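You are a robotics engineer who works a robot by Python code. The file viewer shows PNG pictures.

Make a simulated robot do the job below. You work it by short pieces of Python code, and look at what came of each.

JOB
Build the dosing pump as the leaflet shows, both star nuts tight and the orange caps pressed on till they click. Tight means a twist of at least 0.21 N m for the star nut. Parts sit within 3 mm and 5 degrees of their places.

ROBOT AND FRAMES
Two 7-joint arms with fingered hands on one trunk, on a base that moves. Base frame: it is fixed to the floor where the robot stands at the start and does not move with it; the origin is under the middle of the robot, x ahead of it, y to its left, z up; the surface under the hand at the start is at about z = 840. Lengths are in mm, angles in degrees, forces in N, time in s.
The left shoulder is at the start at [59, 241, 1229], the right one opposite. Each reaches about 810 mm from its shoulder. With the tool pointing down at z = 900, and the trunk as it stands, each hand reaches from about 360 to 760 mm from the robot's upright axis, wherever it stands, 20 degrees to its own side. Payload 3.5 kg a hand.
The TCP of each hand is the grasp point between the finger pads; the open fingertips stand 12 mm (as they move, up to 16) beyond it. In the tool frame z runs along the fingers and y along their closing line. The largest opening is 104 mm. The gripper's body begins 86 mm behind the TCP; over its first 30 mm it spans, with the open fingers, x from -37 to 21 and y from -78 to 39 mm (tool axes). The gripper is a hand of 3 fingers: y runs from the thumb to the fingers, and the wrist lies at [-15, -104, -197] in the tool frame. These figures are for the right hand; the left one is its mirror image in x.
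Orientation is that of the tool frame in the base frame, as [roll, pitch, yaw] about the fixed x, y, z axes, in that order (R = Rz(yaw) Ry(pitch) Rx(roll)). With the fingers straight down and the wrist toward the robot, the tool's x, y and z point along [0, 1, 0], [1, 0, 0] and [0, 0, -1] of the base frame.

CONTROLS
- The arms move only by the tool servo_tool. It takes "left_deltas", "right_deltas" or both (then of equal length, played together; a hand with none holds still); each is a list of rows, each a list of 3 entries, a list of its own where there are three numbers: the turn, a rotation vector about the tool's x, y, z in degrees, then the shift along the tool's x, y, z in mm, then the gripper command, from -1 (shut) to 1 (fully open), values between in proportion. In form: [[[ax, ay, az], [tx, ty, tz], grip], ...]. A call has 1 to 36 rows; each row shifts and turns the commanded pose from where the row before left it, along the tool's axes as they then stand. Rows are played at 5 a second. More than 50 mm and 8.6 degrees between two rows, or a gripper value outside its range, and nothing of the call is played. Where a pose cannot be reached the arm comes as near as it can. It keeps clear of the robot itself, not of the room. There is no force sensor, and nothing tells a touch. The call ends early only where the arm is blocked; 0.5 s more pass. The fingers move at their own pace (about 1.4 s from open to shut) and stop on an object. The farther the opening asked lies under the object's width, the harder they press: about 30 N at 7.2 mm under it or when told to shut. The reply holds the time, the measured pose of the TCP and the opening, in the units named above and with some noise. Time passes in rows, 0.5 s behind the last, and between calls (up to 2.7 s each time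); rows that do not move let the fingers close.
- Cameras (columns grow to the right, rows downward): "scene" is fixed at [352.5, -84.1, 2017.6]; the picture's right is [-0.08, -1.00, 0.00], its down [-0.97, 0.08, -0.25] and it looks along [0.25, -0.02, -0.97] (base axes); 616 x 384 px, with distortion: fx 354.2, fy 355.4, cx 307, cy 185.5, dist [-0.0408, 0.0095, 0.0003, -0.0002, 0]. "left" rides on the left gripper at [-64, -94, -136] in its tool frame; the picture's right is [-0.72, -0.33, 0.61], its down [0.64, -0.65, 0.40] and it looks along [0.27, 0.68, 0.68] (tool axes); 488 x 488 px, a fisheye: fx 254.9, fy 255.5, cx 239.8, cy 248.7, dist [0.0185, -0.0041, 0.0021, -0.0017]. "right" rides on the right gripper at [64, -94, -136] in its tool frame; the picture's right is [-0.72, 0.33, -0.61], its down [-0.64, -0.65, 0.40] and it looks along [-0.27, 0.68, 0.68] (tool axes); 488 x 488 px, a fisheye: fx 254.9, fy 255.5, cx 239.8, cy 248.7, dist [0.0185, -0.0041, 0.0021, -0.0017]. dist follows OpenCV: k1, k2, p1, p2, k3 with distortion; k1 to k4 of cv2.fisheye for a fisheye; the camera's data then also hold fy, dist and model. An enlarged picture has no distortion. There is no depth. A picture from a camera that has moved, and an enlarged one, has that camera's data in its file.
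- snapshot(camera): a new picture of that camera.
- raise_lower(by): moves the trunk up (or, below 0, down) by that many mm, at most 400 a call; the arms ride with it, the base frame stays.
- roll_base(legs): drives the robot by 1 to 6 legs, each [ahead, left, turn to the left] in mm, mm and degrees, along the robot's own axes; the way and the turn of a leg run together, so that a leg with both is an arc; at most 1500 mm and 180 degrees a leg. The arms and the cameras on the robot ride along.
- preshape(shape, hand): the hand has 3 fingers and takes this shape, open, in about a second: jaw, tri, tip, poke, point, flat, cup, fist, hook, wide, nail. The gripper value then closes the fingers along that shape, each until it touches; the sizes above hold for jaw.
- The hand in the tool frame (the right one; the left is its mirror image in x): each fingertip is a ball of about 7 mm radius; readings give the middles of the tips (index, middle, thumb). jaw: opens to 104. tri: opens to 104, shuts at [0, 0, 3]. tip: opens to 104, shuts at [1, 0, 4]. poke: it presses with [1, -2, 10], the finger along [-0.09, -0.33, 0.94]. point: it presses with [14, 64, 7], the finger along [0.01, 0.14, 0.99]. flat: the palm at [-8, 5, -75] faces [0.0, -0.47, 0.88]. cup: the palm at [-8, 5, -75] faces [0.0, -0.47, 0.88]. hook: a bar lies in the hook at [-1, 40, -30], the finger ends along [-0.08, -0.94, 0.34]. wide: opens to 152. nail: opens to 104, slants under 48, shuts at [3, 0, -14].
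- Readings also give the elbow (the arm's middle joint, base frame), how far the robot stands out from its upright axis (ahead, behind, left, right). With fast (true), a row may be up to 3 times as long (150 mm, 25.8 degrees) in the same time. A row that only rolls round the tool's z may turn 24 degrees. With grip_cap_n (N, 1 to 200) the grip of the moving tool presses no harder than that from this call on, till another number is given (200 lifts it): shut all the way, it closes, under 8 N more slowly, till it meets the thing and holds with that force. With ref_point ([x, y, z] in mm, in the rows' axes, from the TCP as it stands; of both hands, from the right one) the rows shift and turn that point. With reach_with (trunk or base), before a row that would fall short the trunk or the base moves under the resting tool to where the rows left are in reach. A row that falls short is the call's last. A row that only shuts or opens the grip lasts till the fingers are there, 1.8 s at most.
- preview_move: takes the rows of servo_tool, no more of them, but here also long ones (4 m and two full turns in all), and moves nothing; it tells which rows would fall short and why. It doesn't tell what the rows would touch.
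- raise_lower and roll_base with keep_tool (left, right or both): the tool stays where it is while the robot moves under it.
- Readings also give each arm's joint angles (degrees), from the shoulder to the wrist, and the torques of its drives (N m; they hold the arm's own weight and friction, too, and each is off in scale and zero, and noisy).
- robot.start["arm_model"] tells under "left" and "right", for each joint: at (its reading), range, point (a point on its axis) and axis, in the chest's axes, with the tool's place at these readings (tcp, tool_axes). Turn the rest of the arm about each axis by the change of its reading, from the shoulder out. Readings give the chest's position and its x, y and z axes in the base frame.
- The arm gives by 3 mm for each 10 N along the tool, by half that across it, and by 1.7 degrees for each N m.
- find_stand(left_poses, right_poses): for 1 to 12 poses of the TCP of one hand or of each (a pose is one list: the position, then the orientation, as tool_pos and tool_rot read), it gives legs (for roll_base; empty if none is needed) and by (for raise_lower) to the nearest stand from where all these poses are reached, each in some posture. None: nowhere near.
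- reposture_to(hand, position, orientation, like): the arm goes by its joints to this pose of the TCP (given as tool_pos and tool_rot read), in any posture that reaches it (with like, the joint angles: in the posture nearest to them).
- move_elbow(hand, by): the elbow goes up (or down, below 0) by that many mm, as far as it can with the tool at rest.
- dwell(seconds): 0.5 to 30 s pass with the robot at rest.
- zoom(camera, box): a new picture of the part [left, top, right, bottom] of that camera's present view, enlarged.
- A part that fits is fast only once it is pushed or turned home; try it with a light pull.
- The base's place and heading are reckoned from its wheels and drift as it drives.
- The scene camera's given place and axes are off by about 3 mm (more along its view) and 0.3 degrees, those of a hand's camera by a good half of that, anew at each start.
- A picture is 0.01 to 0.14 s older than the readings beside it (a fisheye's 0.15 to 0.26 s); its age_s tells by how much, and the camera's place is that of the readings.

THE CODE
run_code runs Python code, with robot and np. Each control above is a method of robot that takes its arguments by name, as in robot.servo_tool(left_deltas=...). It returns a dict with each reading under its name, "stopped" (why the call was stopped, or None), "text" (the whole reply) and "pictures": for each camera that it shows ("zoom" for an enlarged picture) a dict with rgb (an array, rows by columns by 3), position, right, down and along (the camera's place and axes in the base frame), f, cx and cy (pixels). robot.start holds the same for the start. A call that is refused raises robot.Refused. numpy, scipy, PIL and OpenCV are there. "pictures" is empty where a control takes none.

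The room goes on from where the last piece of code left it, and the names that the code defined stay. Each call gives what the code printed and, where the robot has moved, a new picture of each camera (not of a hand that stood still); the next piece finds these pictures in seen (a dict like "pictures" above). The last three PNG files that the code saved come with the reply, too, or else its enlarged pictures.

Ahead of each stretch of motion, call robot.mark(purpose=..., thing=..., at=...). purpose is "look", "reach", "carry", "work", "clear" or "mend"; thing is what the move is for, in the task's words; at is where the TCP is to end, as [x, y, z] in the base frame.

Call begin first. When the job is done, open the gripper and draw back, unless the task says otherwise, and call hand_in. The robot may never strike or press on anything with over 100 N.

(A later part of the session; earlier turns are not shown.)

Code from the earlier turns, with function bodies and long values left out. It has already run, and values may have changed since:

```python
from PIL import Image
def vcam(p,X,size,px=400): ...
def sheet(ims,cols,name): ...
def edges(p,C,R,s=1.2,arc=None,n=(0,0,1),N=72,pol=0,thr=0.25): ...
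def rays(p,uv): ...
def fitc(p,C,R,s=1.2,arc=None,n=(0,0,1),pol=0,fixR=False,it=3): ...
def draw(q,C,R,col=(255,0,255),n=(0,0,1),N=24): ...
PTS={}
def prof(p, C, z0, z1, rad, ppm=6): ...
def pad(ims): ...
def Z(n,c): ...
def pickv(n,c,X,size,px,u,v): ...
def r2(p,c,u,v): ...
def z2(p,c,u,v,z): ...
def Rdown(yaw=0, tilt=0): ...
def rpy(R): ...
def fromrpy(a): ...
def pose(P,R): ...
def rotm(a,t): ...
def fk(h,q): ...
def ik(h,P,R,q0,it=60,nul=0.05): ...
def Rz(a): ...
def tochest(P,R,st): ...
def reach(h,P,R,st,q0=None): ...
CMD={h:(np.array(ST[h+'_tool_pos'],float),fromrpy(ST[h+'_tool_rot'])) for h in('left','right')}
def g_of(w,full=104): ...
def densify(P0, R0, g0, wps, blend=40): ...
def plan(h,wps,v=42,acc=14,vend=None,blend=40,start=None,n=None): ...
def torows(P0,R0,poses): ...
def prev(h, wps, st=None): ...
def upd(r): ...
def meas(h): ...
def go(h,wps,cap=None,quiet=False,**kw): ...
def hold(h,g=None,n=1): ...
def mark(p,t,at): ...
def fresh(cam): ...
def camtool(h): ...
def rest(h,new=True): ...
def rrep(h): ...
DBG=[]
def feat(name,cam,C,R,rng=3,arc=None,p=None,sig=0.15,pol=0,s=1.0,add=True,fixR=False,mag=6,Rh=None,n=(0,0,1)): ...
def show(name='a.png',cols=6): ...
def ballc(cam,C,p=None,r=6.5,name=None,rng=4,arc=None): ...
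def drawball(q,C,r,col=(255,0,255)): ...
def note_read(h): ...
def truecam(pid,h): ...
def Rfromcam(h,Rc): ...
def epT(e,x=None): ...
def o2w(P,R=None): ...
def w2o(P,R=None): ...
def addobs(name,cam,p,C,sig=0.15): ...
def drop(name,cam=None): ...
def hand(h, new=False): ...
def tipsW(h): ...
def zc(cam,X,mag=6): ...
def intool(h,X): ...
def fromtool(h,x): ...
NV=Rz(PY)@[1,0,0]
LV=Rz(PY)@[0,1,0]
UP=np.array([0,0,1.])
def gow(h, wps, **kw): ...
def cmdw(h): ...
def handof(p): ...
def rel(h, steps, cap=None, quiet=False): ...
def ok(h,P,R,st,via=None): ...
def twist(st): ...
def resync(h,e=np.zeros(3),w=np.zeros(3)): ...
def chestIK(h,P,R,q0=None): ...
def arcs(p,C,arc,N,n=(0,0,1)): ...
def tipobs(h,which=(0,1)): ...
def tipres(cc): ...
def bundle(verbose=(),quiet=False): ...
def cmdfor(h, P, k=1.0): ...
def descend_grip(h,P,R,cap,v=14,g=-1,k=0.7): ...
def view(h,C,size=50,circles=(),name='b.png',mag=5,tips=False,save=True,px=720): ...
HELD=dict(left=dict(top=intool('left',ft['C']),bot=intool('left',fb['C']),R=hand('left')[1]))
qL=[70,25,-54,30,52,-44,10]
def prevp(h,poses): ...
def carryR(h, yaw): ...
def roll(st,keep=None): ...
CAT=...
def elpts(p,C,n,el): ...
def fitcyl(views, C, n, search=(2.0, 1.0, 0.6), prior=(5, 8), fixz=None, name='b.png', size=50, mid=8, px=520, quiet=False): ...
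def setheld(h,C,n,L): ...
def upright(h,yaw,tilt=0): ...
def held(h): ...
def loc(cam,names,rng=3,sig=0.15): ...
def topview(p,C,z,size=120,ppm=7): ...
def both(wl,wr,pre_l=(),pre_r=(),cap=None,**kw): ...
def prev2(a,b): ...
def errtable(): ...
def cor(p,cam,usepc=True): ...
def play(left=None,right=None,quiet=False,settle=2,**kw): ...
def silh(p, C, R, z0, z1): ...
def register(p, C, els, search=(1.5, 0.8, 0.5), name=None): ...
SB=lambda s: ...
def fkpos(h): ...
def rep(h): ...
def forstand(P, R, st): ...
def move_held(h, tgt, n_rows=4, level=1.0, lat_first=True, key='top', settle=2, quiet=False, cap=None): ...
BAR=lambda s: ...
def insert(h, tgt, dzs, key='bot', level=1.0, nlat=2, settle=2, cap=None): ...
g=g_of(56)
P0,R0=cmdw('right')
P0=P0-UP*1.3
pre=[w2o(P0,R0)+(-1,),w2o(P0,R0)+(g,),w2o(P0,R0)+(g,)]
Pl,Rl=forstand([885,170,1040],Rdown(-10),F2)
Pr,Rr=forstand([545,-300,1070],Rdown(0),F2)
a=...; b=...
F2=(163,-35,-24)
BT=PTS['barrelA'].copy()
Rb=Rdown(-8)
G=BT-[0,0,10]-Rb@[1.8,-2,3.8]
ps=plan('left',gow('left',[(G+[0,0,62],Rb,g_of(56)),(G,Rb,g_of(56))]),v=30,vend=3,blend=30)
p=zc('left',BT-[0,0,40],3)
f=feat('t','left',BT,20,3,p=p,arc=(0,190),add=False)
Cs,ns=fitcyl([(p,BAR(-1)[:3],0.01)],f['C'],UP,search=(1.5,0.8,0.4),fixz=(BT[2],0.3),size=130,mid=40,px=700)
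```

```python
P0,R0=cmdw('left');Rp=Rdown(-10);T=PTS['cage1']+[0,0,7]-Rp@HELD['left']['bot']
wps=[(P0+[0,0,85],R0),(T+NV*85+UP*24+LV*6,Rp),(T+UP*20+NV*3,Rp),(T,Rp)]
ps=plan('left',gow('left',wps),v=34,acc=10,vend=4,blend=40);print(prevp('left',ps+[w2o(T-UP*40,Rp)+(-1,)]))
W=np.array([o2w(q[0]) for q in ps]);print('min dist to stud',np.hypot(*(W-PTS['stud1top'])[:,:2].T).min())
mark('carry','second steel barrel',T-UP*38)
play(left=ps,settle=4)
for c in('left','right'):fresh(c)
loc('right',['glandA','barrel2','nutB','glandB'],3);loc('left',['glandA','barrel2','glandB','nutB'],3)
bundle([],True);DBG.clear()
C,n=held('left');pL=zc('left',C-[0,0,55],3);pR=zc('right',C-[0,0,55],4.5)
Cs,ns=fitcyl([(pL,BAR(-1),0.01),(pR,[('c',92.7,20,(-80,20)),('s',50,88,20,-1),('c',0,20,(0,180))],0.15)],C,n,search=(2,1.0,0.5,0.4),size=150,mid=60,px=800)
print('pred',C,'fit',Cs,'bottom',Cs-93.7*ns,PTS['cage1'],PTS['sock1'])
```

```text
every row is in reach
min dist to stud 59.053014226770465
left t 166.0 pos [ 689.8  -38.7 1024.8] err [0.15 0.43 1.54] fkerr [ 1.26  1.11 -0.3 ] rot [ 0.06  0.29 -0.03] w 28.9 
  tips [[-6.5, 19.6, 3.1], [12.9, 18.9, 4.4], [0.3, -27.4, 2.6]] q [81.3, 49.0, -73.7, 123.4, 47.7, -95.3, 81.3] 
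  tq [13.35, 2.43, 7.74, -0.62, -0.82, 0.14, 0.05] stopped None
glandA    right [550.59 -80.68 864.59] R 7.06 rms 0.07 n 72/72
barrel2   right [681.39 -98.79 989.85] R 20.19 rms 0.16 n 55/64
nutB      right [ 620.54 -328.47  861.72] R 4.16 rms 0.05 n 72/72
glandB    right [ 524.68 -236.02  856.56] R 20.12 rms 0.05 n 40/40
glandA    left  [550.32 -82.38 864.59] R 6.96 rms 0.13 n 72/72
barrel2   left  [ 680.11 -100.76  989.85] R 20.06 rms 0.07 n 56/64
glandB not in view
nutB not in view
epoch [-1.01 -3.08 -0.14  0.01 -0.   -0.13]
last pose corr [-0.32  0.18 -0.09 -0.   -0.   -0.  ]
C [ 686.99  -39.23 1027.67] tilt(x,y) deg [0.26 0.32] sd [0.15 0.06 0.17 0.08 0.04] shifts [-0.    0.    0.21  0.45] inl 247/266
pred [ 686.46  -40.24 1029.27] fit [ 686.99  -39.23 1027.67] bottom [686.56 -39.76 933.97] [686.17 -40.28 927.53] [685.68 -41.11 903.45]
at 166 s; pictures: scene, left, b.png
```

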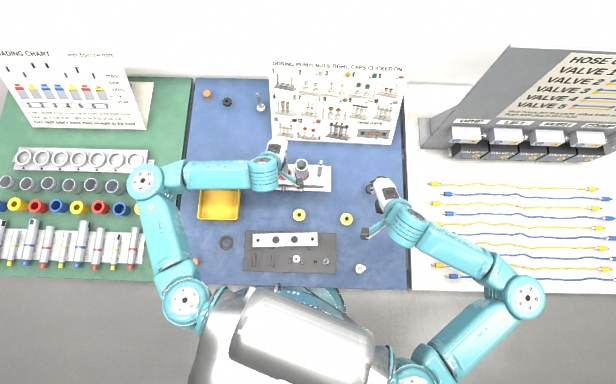

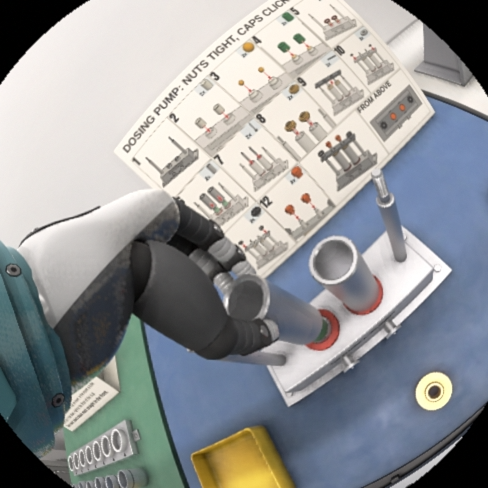

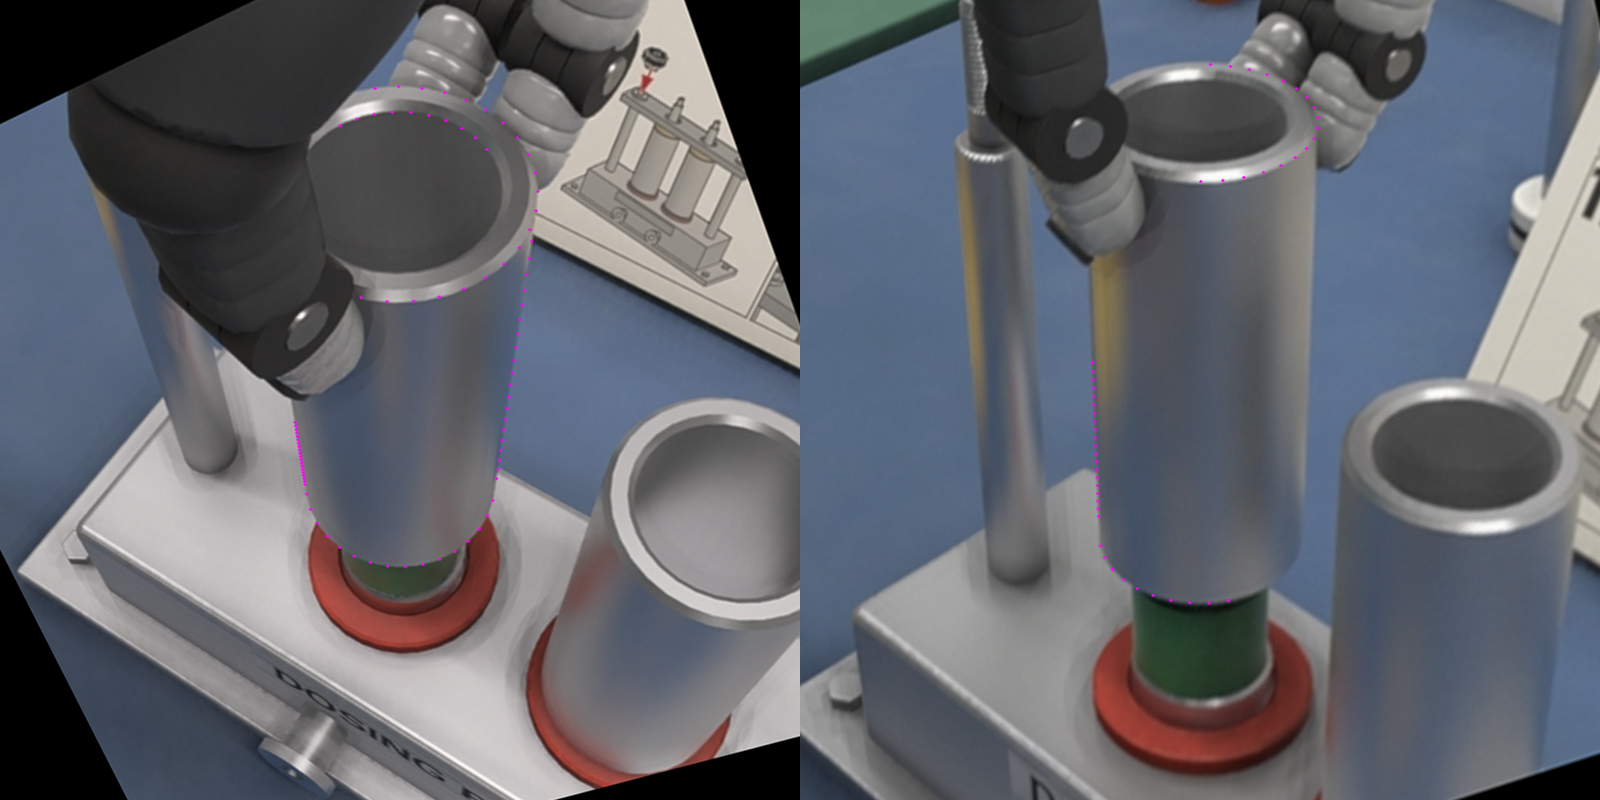

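```python
setheld('left',Cs,ns,93.7)
insert('left',[685.8,-40.8,895.8],[.04,.1,.18,.28,.42,.56,.68,.78,.87,.94,.98,1])
for c in('left','right'):fresh(c)
loc('left',['glandA','barrel2'],3);bundle([],True);DBG.clear()
C,n=held('left');pL=zc('left',C-[0,0,55],3);pR=zc('right',C-[0,0,55],4.5)
Cs,ns=fitcyl([(pL,BAR(-1),0.01),(pR,[('c',92.7,20,(-80,20)),('s',50,88,20,-1),('c',0,20,(0,180))],0.3)],C,n,search=(2,1.0,0.5,0.4),size=150,mid=50,px=700)
print('pred',C,'fit',Cs,'bottom',Cs-93.7*ns)
```

```text
left t 168.9 pos [689.8 -39.4 985.8] err [1.32 1.29 0.71] fkerr [1.43 1.47 1.02] rot [ 0.16  0.07 -0.03] w 29.3 
  tips [[-6.5, 19.6, 3.1], [11.6, 19.6, 3.4], [0.3, -27.4, 2.6]] q [77.9, 48.8, -77.6, 123.0, 41.9, -92.1, 83.4] 
  tq [12.73, 1.96, 7.31, -0.07, -0.68, -0.03, 0.03] stopped None
glandA    left  [550.86 -82.39 864.59] R 6.96 rms 0.08 n 72/72
barrel2   left  [ 680.98 -100.95  989.88] R 19.01 rms 0.12 n 60/68
epoch [-1.1  -3.04 -0.16  0.01 -0.   -0.13]
last pose corr [ 0.17  0.47 -0.13 -0.01  0.   -0.01]
C [685.45 -39.8  990.23] tilt(x,y) deg [-0.42  0.37] sd [0.18 0.07 0.2  0.08 0.04] shifts [ 0.   -0.   -0.57 -1.62] inl 255/266
pred [686.18 -40.13 989.24] fit [685.45 -39.8  990.23] bottom [686.13 -40.4  896.54]
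at 169 s; pictures: scene, left, b.png
```

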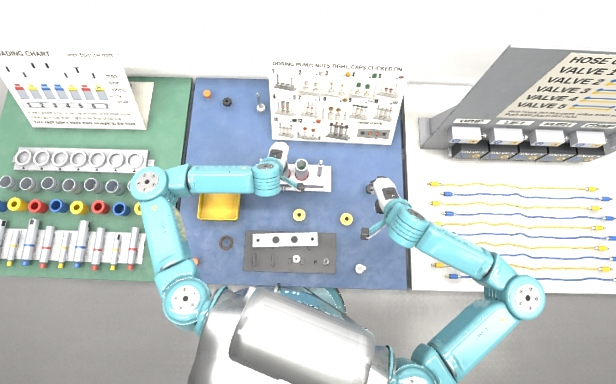

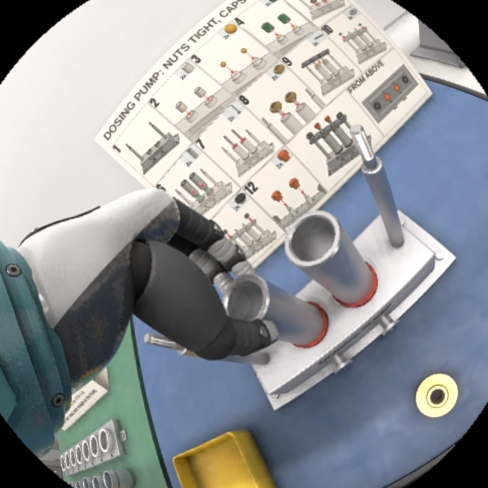

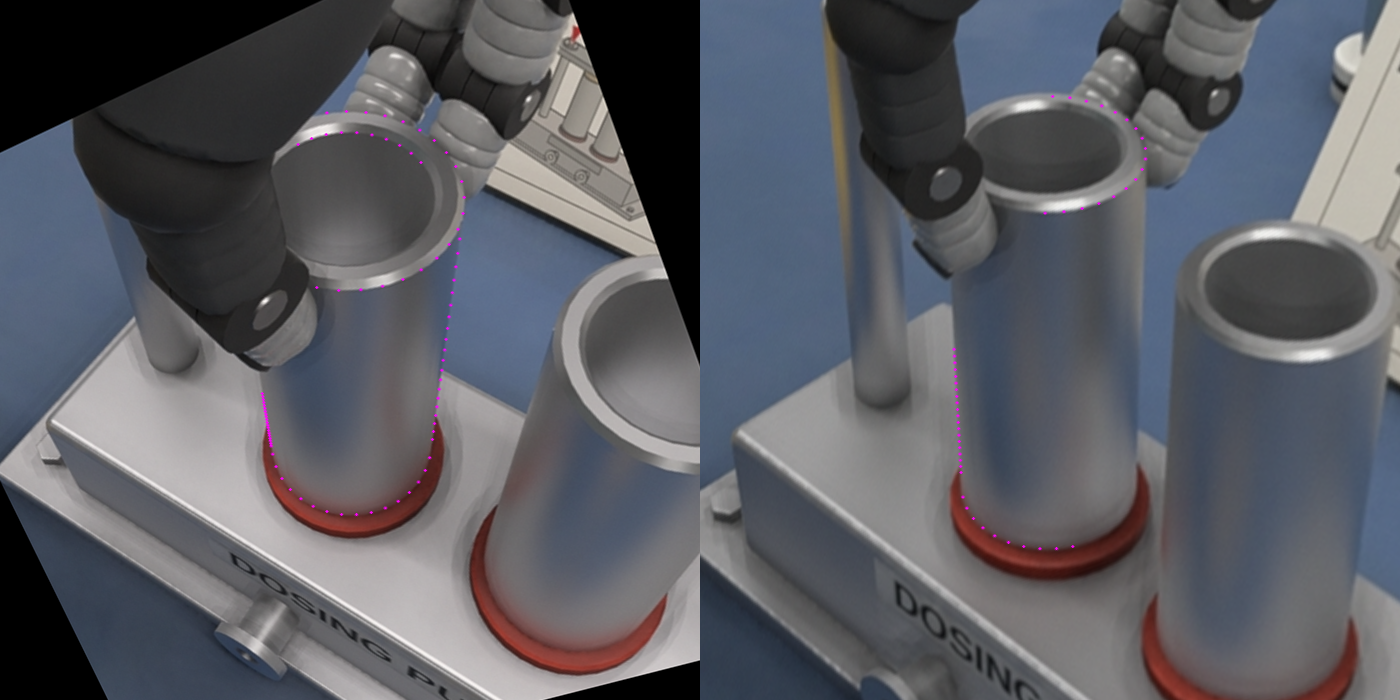

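```python
g=g_of(54);P0,R0=cmdw('left');pre=hold('left',g,2)
PT=PTS['pistAtop'].copy();Rb=Rdown(-15);G=PT-[0,0,25]-Rb@[2.2,0,3.8]
wps=[(P0+UP*60,R0,g),(P0+NV*50+UP*85+LV*10,R0,g_of(40)),([850,40,1062],Rb,g_of(30)),(G+[-6,10,95],Rb,g_of(26)),(G+UP*45,Rb,g_of(26))]
ps=pre+plan('left',gow('left',wps),start=pre[-1],vend=5,blend=35);print(prevp('left',ps+[w2o(G,Rb)+(0,)]))
mark('reach','piston',G)
play(left=ps,settle=3)
for c in('left','right','scene'):fresh(c)
PTS['barrel1']=np.array([685.6,-40.5,989.8])
loc('scene',['barrel1','barrel2'],2);loc('right',['barrel1','barrel2','glandA','nutB'],3)
feat('pistAtop','left',PTS['pistAtop'],2.75,2.5)
bundle(['barrel1','barrel2','pistAtop'],True);show()
print(hand('left')[0],cmdw('left')[0],G)
p=zc('left',PT-[0,0,55],3)
PIS=lambda s:[('c',0,2.75,(0,355)),('s',14,90,5.95,1),('s',14,90,5.95,-1),('c',98.6,13.6,(-130,130)),('c',113.5,14.5,(-70,70))]
Cs,ns=fitcyl([(p,PIS(-1),0.01)],PT,UP,search=(1.0,0.6,0.4),fixz=(PT[2],0.3),size=130,mid=55,px=800)
```

```text
every row is in reach
left t 174.1 pos [952.   29.3 980.7] err [1.49 1.03 2.16] fkerr [0.58 2.82 2.18] rot [ 0.18 -0.15  0.27] w 26.1 
  tips [[-6.5, 19.6, 3.1], [11.2, 20.0, 3.1], [-0.4, -21.4, 3.2]] q [82.9, 35.5, -70.0, 48.0, 59.9, -57.0, 23.2] 
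  tq [16.16, 3.04, 5.09, 0.34, 0.02, 0.42, 0.04] stopped None
barrel1   scene [686.81 -40.25 989.8 ] R 19.02 rms 0.09 n 68/72
barrel2   scene [ 680.34 -100.5   989.95] R 19.05 rms 0.09 n 70/72
barrel1   right [687.61 -38.16 989.8 ] R 20.22 rms 0.17 n 58/70
barrel2   right [681.03 -99.19 989.95] R 20.16 rms 0.14 n 59/66
glandA    right [550.56 -80.95 864.59] R 7.05 rms 0.07 n 72/72
nutB      right [ 620.41 -328.48  861.73] R 4.16 rms 0.05 n 72/72
pistAtop  left  [949.99  27.01 954.62] R 3.59 rms 0.05 n 54/62
epoch [-1.06 -3.21 -0.22  0.01 -0.   -0.14]
barrel1 [686.54 -40.17 990.17] [0.81 0.65 1.01] [0.14 0.14]
barrel2 [ 680.2  -100.56  989.95] [0.77 0.59 0.87] [0.07 0.05 0.06 0.11 0.12 0.04]
pistAtop [950.16  26.52 954.62] [0.81 0.65 0.86] [0.15 0.07 0.09 0.06 0.01]
last pose corr [ 0.1  -0.28  0.06  0.    0.   -0.  ]
[951.32  24.88 980.26] [949.63  24.2  978.35] [949.59  24.39 933.42]
C [950.84  26.7  955.08] tilt(x,y) deg [ 0.17 -0.03] sd [0.19 0.08 0.28 0.06 0.04] shifts [-0. -0.] inl 174/223
at 174 s; pictures: scene, left, a.png, b.png
```

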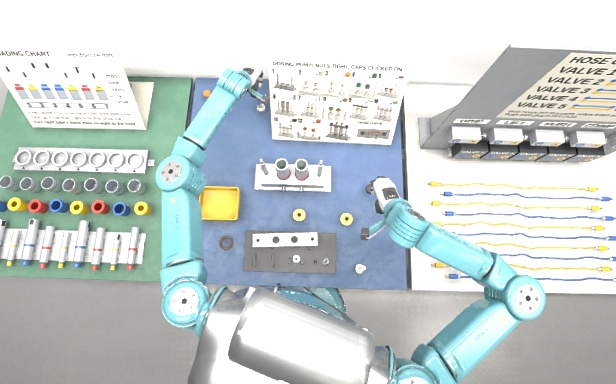

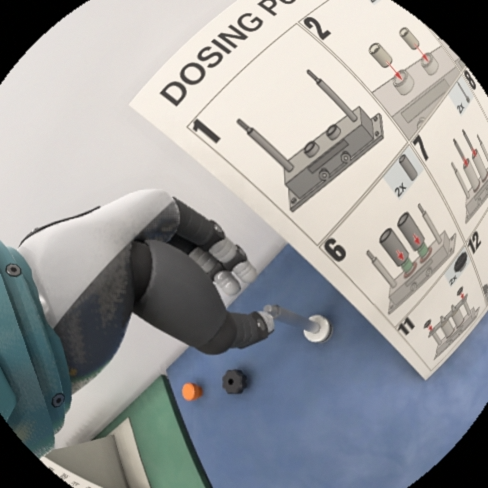

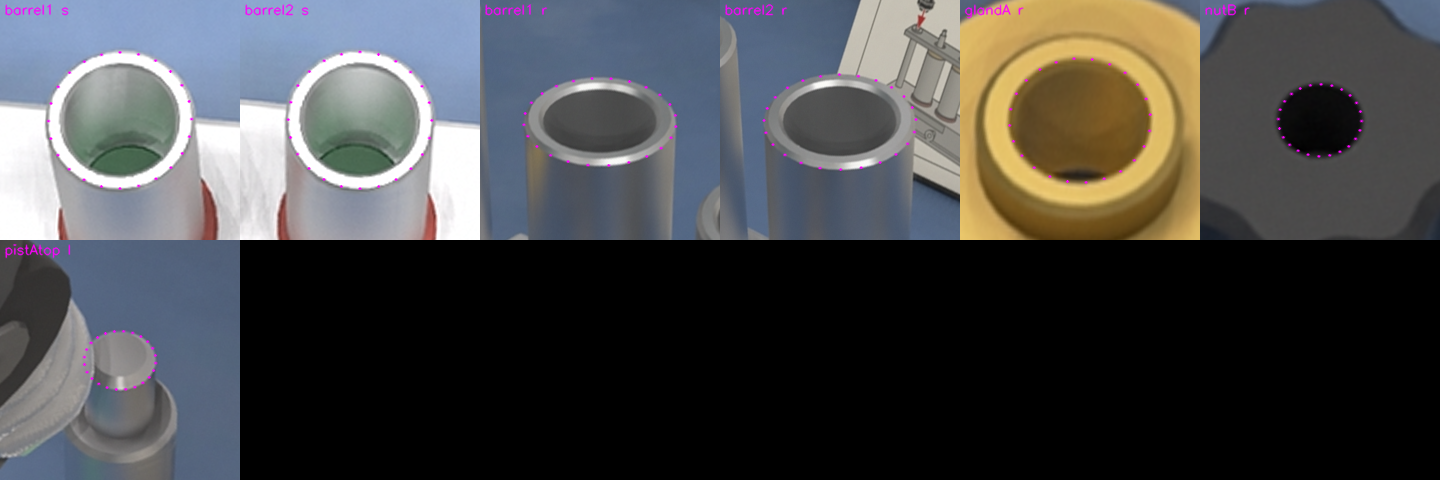

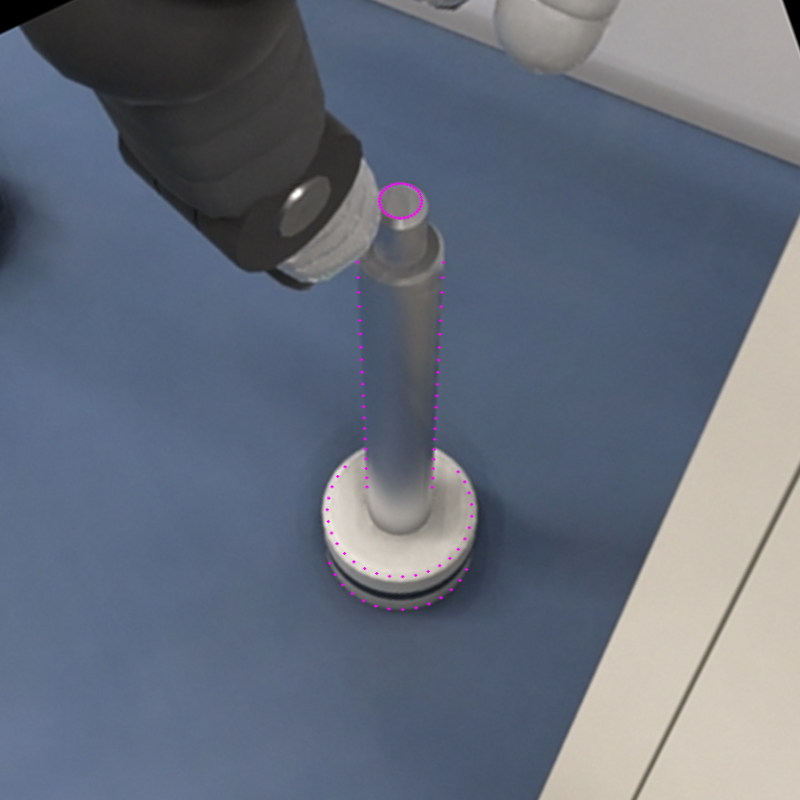

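```python
PIS=lambda s:[('s',45,90,5.95,1),('s',45,90,5.95,-1),('c',99.3,14.5,(-135,135)),('c',113.5,14.5,(-70,70))]
PT=np.array([950.5,26.6,955]);G=PT-[0,0,25]-Rb@[2.3,0,3.8]
descend_grip('left',G,Rb,15,k=0.7)
fresh('left');loc('left',['nutA'],3);bundle([],True);DBG.clear();print(hand('left')[0],G)
p=zc('left',PT-[0,0,55],3)
Cs,ns=fitcyl([(p,PIS(-1),0.01)],PT,UP,search=(2,1.0,0.6,0.4),fixz=(PT[2],0.3),size=130,mid=55,px=800)
setheld('left',Cs,ns,114.5);print(HELD['left'])
```

```text
left t 177.5 pos [950.9  29.  934.5] err [1.3  1.04 1.85] fkerr [-0.17  1.28  0.86] rot [ 0.28 -0.18  0.26] w 3.4 
  tips [[-5.3, 2.7, 3.3], [10.8, 8.7, 4.3], [0.0, -9.4, 2.6]] q [78.4, 33.5, -69.7, 44.5, 58.7, -51.7, 22.9] 
  tq [15.9, 3.02, 4.85, 0.41, 0.0, 0.39, 0.03] stopped None
nutA      left  [981.93 148.22 861.12] R 4.22 rms 0.04 n 72/72
epoch [-1.03 -3.24 -0.24  0.01 -0.   -0.14]
last pose corr [ 0.21 -0.35  0.23  0.01  0.   -0.  ]
[950.27  24.11 933.66] [949.9   24.38 933.8 ]
C [936.21  22.85 955.08] tilt(x,y) deg [-7.62 -1.96] sd [0.6  0.26 0.27 0.32 0.14] shifts [-0. -0.] inl 112/156
{'top': array([ -4.74, -13.17, -21.5 ]), 'bot': array([ 2.55,  0.02, 92.03]), 'n': array([-0.06, -0.12, -0.99]), 'L': 114.5}
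at 177 s; pictures: scene, left, b.png
```

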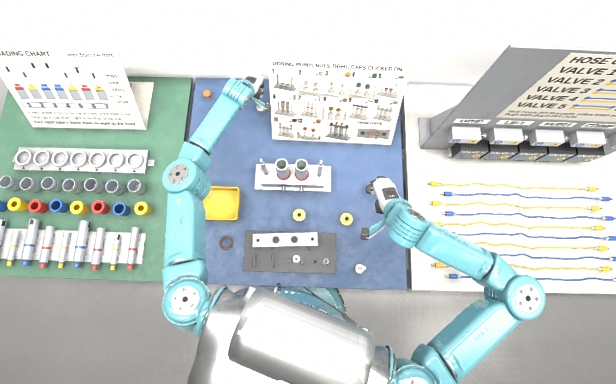

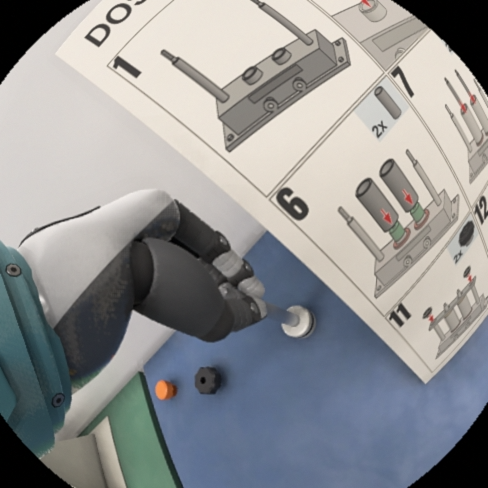

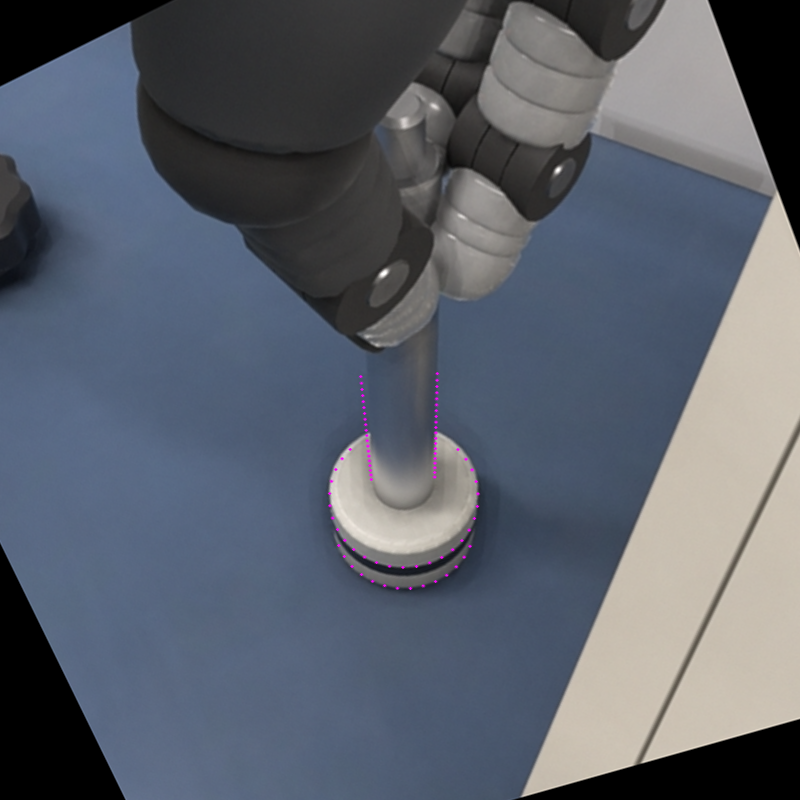

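```python
PIS=lambda s:[('c',0.7,3.6,(-20*1,160) if s<0 else (-160,20)),('s',45,90,5.95,1),('s',45,90,5.95,-1),('c',99.3,14.5,(80,140)),('c',99.3,14.5,(-140,-80)),('c',113.5,14.5,(-70,70))]
p=zc('left',PT-[0,0,55],3);f=feat('tip','left',PT-[0,0,0.7],3.6,3,arc=(-20,160),add=False);show()
Cs,ns=fitcyl([(p,PIS(-1),0.01)],f['C']+[0,0,0.7],(f['C']-[950.5,26.6,840.3])/113,search=(0.8,0.6,0.4),fixz=(PT[2],0.3),size=130,mid=55,px=800)
setheld('left',Cs,ns,114.5);print(HELD['left'])
```

```text
tip       left  [952.24  27.08 954.3 ] R 5.92 rms 0.17 n 23/27
C [952.87  28.49 955.29] tilt(x,y) deg [0.95 0.88] sd [0.26 0.11 0.26 0.09 0.05] shifts [-0. -0.] inl 154/166
{'top': array([  4.98,   1.49, -21.61]), 'bot': array([ 2.41, -0.41, 92.87]), 'n': array([ 0.02,  0.02, -1.  ]), 'L': 114.5}
at 177 s; pictures: a.png, b.png
```

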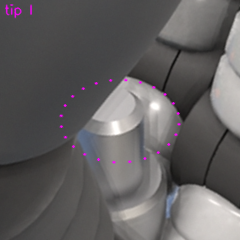

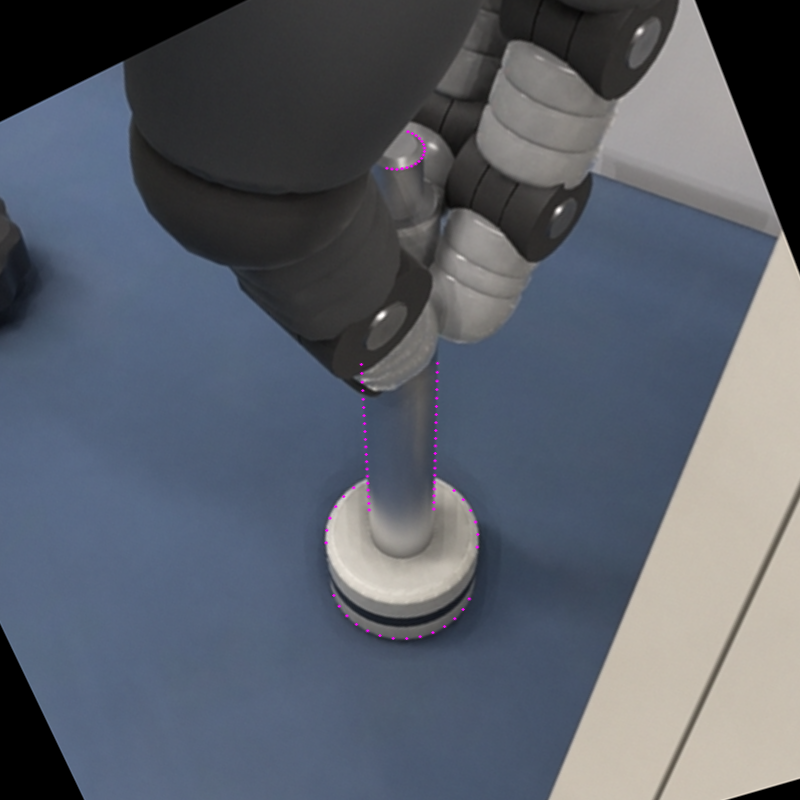

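```python
P0,R0=cmdw('left');Rp=upright('left',-10);T=PTS['barrel1']+[0,0,8]-Rp@HELD['left']['bot']
wps=[(P0+[-3,6,60],R0),([870,45,1085],Rp),(T+NV*85+UP*20+LV*6,Rp),(T+UP*18+NV*3,Rp),(T,Rp)]
ps=plan('left',gow('left',wps),v=32,acc=9,vend=4,blend=40);print(prevp('left',ps+[w2o(T-UP*70,Rp)+(-1,)]))
W=np.array([o2w(q[0]) for q in ps]);print('min dist to stud',np.hypot(*(W-PTS['stud1top'])[:,:2].T).min())
mark('carry','piston',T-UP*70)
play(left=ps,settle=4)
for c in('left','right'):fresh(c)
loc('right',['glandA','barrel2','nutB','glandB'],3);loc('left',['glandA','barrel2'],3)
bundle([],True);DBG.clear()
C,n=held('left');pL=zc('left',C-[0,0,65],3);pR=zc('right',C-[0,0,70],4.5)
q=vcam(pL,C-[0,0,70],150,750);q2=vcam(pR,C-[0,0,70],150,750)
for q_ in(q,q2):draw(q_,C,3.6,n=n);draw(q_,C-113.5*n,14.5,n=n);draw(q_,PTS['barrel1'],20,(255,0,0))
sheet([q['rgb'],q2['rgb']],2,'b.png')
```

```text
every row is in reach
min dist to stud 61.46788643272181
left t 182.2 pos [ 686.6  -39.9 1092.8] err [0.93 0.99 1.61] fkerr [1.62 2.88 1.3 ] rot [-0.12  0.28 -0.05] w 0.2 
  tips [[-4.6, -1.1, 1.4], [12.1, 8.8, 5.0], [0.8, -9.2, 3.0]] q [90.7, 47.2, -70.8, 123.1, 56.3, -102.2, 79.8] 
  tq [12.31, 1.26, 6.55, -1.5, -0.55, 0.07, 0.03] stopped None
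glandA    right [550.53 -81.17 864.59] R 7.05 rms 0.07 n 72/72
barrel2   right [680.94 -99.42 989.96] R 20.16 rms 0.15 n 54/64
nutB      right [ 620.37 -328.74  861.73] R 4.16 rms 0.06 n 72/72
glandB    right [ 524.64 -236.38  856.56] R 20.09 rms 0.04 n 40/40
glandA    left  [550.37 -83.07 864.59] R 6.82 rms 0.15 n 68/72
barrel2   left  [ 679.16 -101.57  989.96] R 19.66 rms 0.14 n 46/57
epoch [-0.99 -3.21 -0.25  0.01  0.   -0.15]
last pose corr [-1.14  0.09 -0.38 -0.01 -0.    0.  ]
at 182 s; pictures: scene, left, b.png
```

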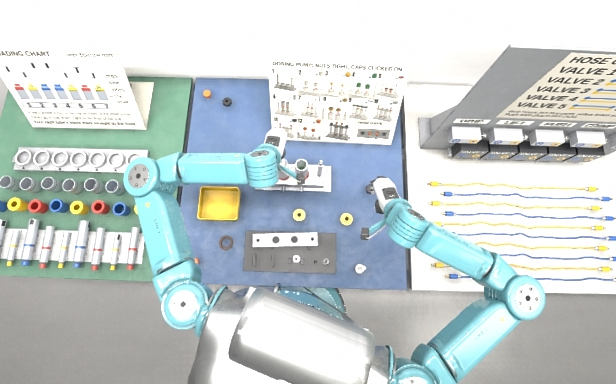

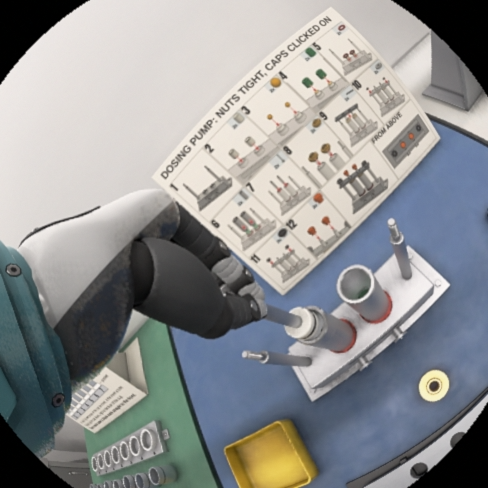

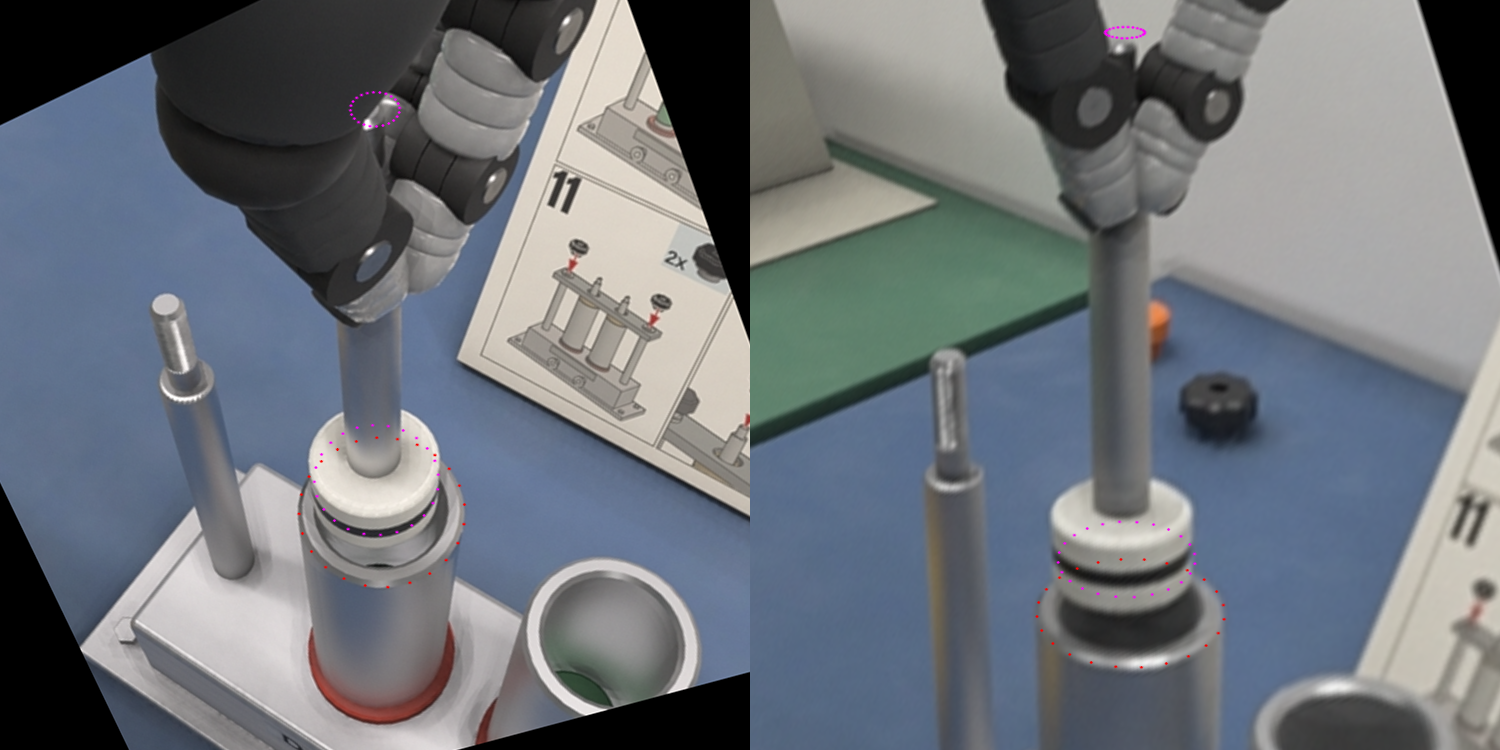

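```python
pL=zc('left',C-[0,0,95],4);pR=zc('right',C-[0,0,85],5)
BT1=[('c',0,20,(-100,100))]
pL=register(pL,PTS['barrel1'],BT1);pR=register(pR,PTS['barrel1'],BT1)
Cs,ns=fitcyl([(pL,[('s',55,90,5.95,1),('s',55,90,5.95,-1),('c',99.3,14.5,(80,140)),('c',99.3,14.5,(-140,-80)),('c',113.5,14.5,(-70,70))],0.01),(pR,[('s',42,90,5.95,1),('s',42,90,5.95,-1),('c',99.3,14.5,(90,140)),('c',99.3,14.5,(-140,-90)),('c',113.5,14.5,(-70,70))],0.1)],C-[0,0,3],n,search=(1.2,0.8,0.5,0.4),size=90,mid=95,px=750)
print('bottom',Cs-114.5*ns,PTS['barrel1'])
```

```text
reg left [0.5  0.71 0.38]
  reg right [-0.25 -0.36 -0.6 ]
C [ 682.84  -39.21 1113.36] tilt(x,y) deg [-2.17 -0.6 ] sd [0.57 0.38 0.19 0.31 0.22] shifts [ 0.   -0.   -0.16  0.02] inl 214/256
bottom [687.17 -38.01 998.94] [686.57 -40.18 990.13]
at 182 s; pictures: b.png
```

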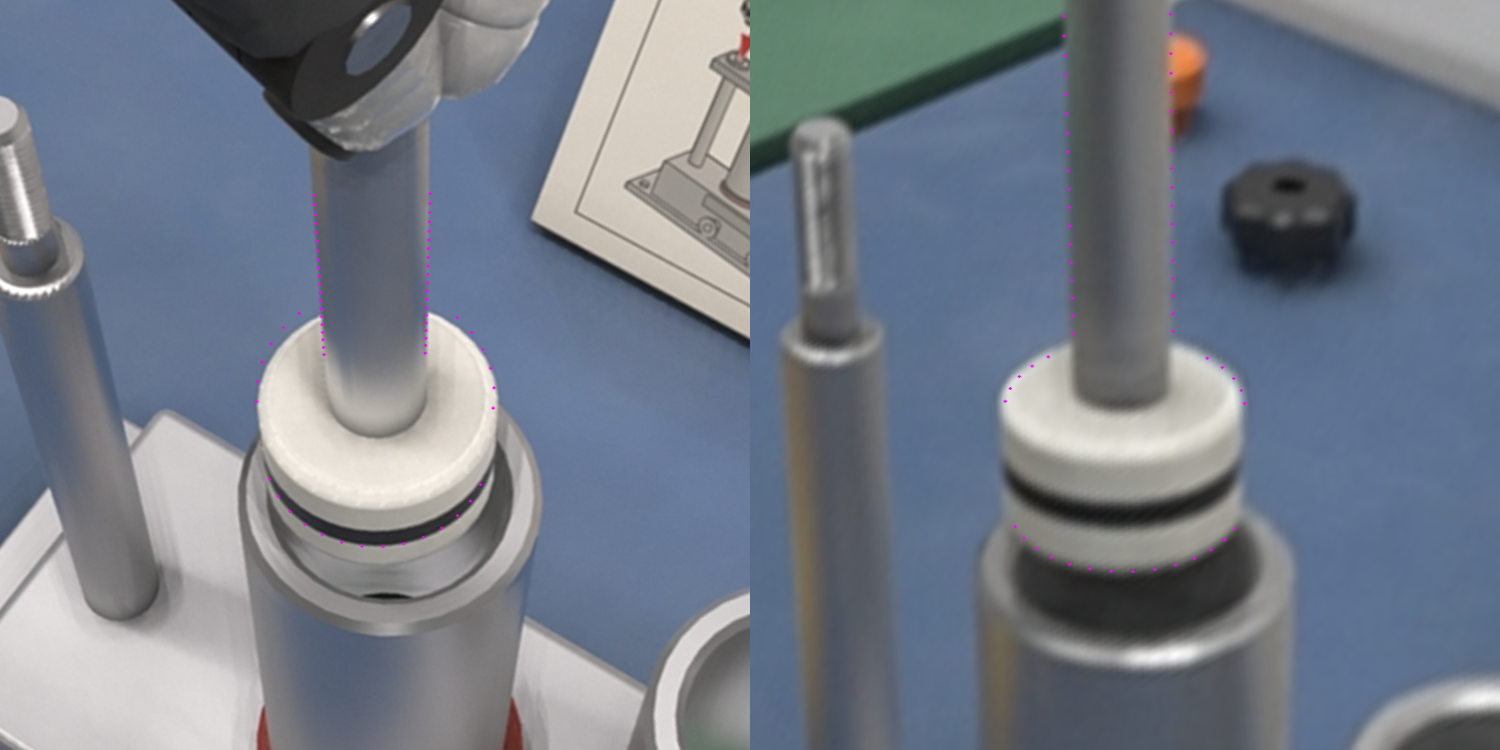

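```python
Bt=Cs-114.5*ns;Gp=fromtool('left',[5.5,0.3,3.5]);print(Gp);ns=(Gp-Bt)/np.linalg.norm(Gp-Bt);setheld('left',Bt+114.5*ns,ns,114.5)
insert('left',[686.5,-40.2,983],[.12,.3,.5,.7,.88,1],level=0.5)
for c in('left','right'):fresh(c)
C,n=held('left');B=C-114.5*n;print(B)
sheet([view(h,PTS['barrel1']+[0,0,8],70,[(B+15.2*n,14.5)],save=False,mag=5,px=600) for h in('left','right')],2,'b.png')
```

```text
[ 687.11  -36.62 1090.33]
left t 184.0 pos [ 687.7  -43.3 1076.6] err [2.67 0.51 1.39] fkerr [1.34 1.11 1.92] rot [-0.18  0.09 -0.05] w 0.2 
  tips [[-5.2, -3.0, 1.5], [12.8, 8.4, 4.0], [1.4, -8.8, 2.7]] q [89.0, 46.4, -72.1, 123.2, 53.9, -101.6, 80.7] 
  tq [11.98, 2.25, 6.63, -1.25, -0.56, 0.0, 0.03] stopped None
[687.47 -42.12 981.04]
at 184 s; pictures: scene, left, b.png
```

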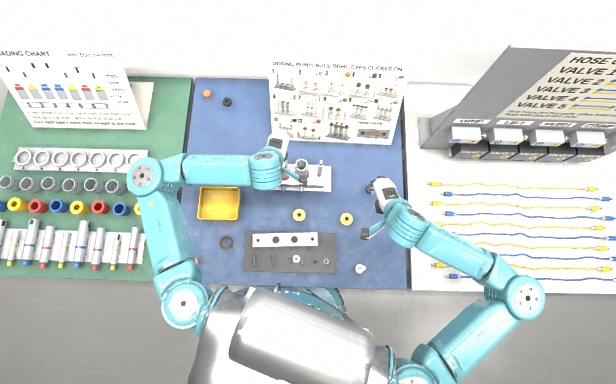

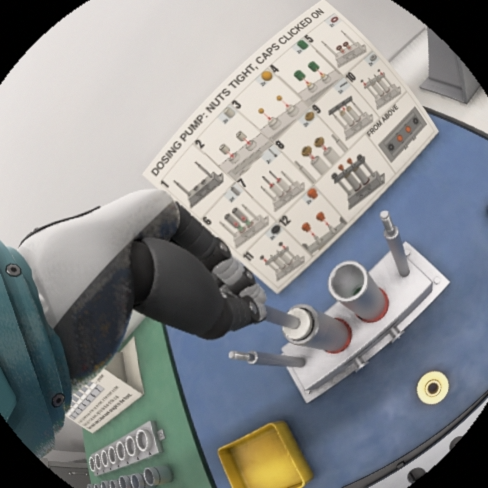

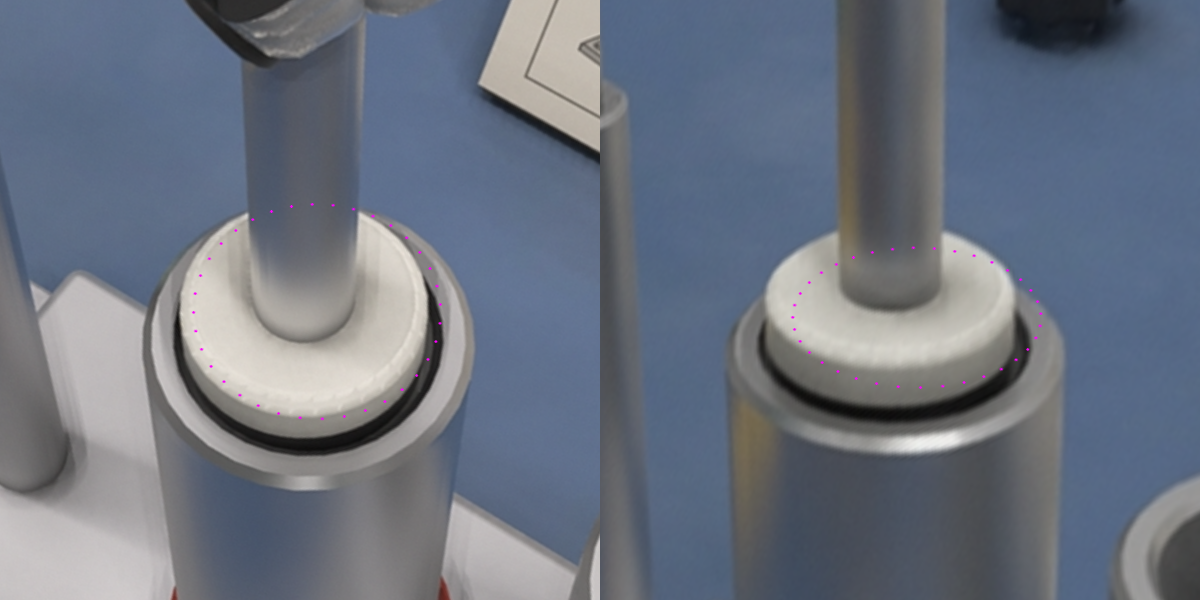

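```python
rel('left',[[-0.3,0.2,-4],[-0.4,0.3,-11],[-0.4,0.3,-20],[-0.4,0.3,-30],[-0.4,0.3,-39],[-0.4,0.3,-46],[-0.4,0.3,-51],[-0.4,0.3,-53.5],[-0.4,0.3,-54.5]])
for c in('left','right'):fresh(c)
loc('right',['glandA','barrel2','nutB'],3);bundle([],True);DBG.clear()
C,n=held('left');print(C)
pR=zc('right',[686,-40,1020],5)
Image.fromarray(pad([prof(pR,PTS['barrel1'],960,1070,35,7),view('left',PTS['barrel1']+[0,0,20],90,[],save=False,mag=4,px=770)])).save('b.png')
```

```text
left t 186.2 pos [ 686.5  -41.9 1021.3] err [1.87 1.62 0.59] fkerr [1.87 2.37 1.25] rot [-0.18  0.09 -0.05] w 0.2 
  tips [[-5.2, -3.0, 1.5], [13.7, 6.6, 4.2], [1.4, -8.8, 2.7]] q [82.2, 47.5, -75.7, 124.0, 46.1, -97.0, 82.7] 
  tq [11.93, 2.61, 6.17, -0.88, -0.47, -0.16, 0.01] stopped None
glandA    right [550.65 -81.35 864.54] R 7.05 rms 0.07 n 72/72
barrel2   right [680.76 -99.66 990.06] R 20.13 rms 0.16 n 54/60
nutB      right [ 620.42 -328.81  861.69] R 4.16 rms 0.05 n 72/72
epoch [-0.99 -3.26 -0.3   0.01  0.   -0.14]
last pose corr [-0.07  0.47  0.53 -0.01  0.   -0.01]
[ 686.81  -39.64 1040.82]
at 186 s; pictures: scene, left, b.png
```

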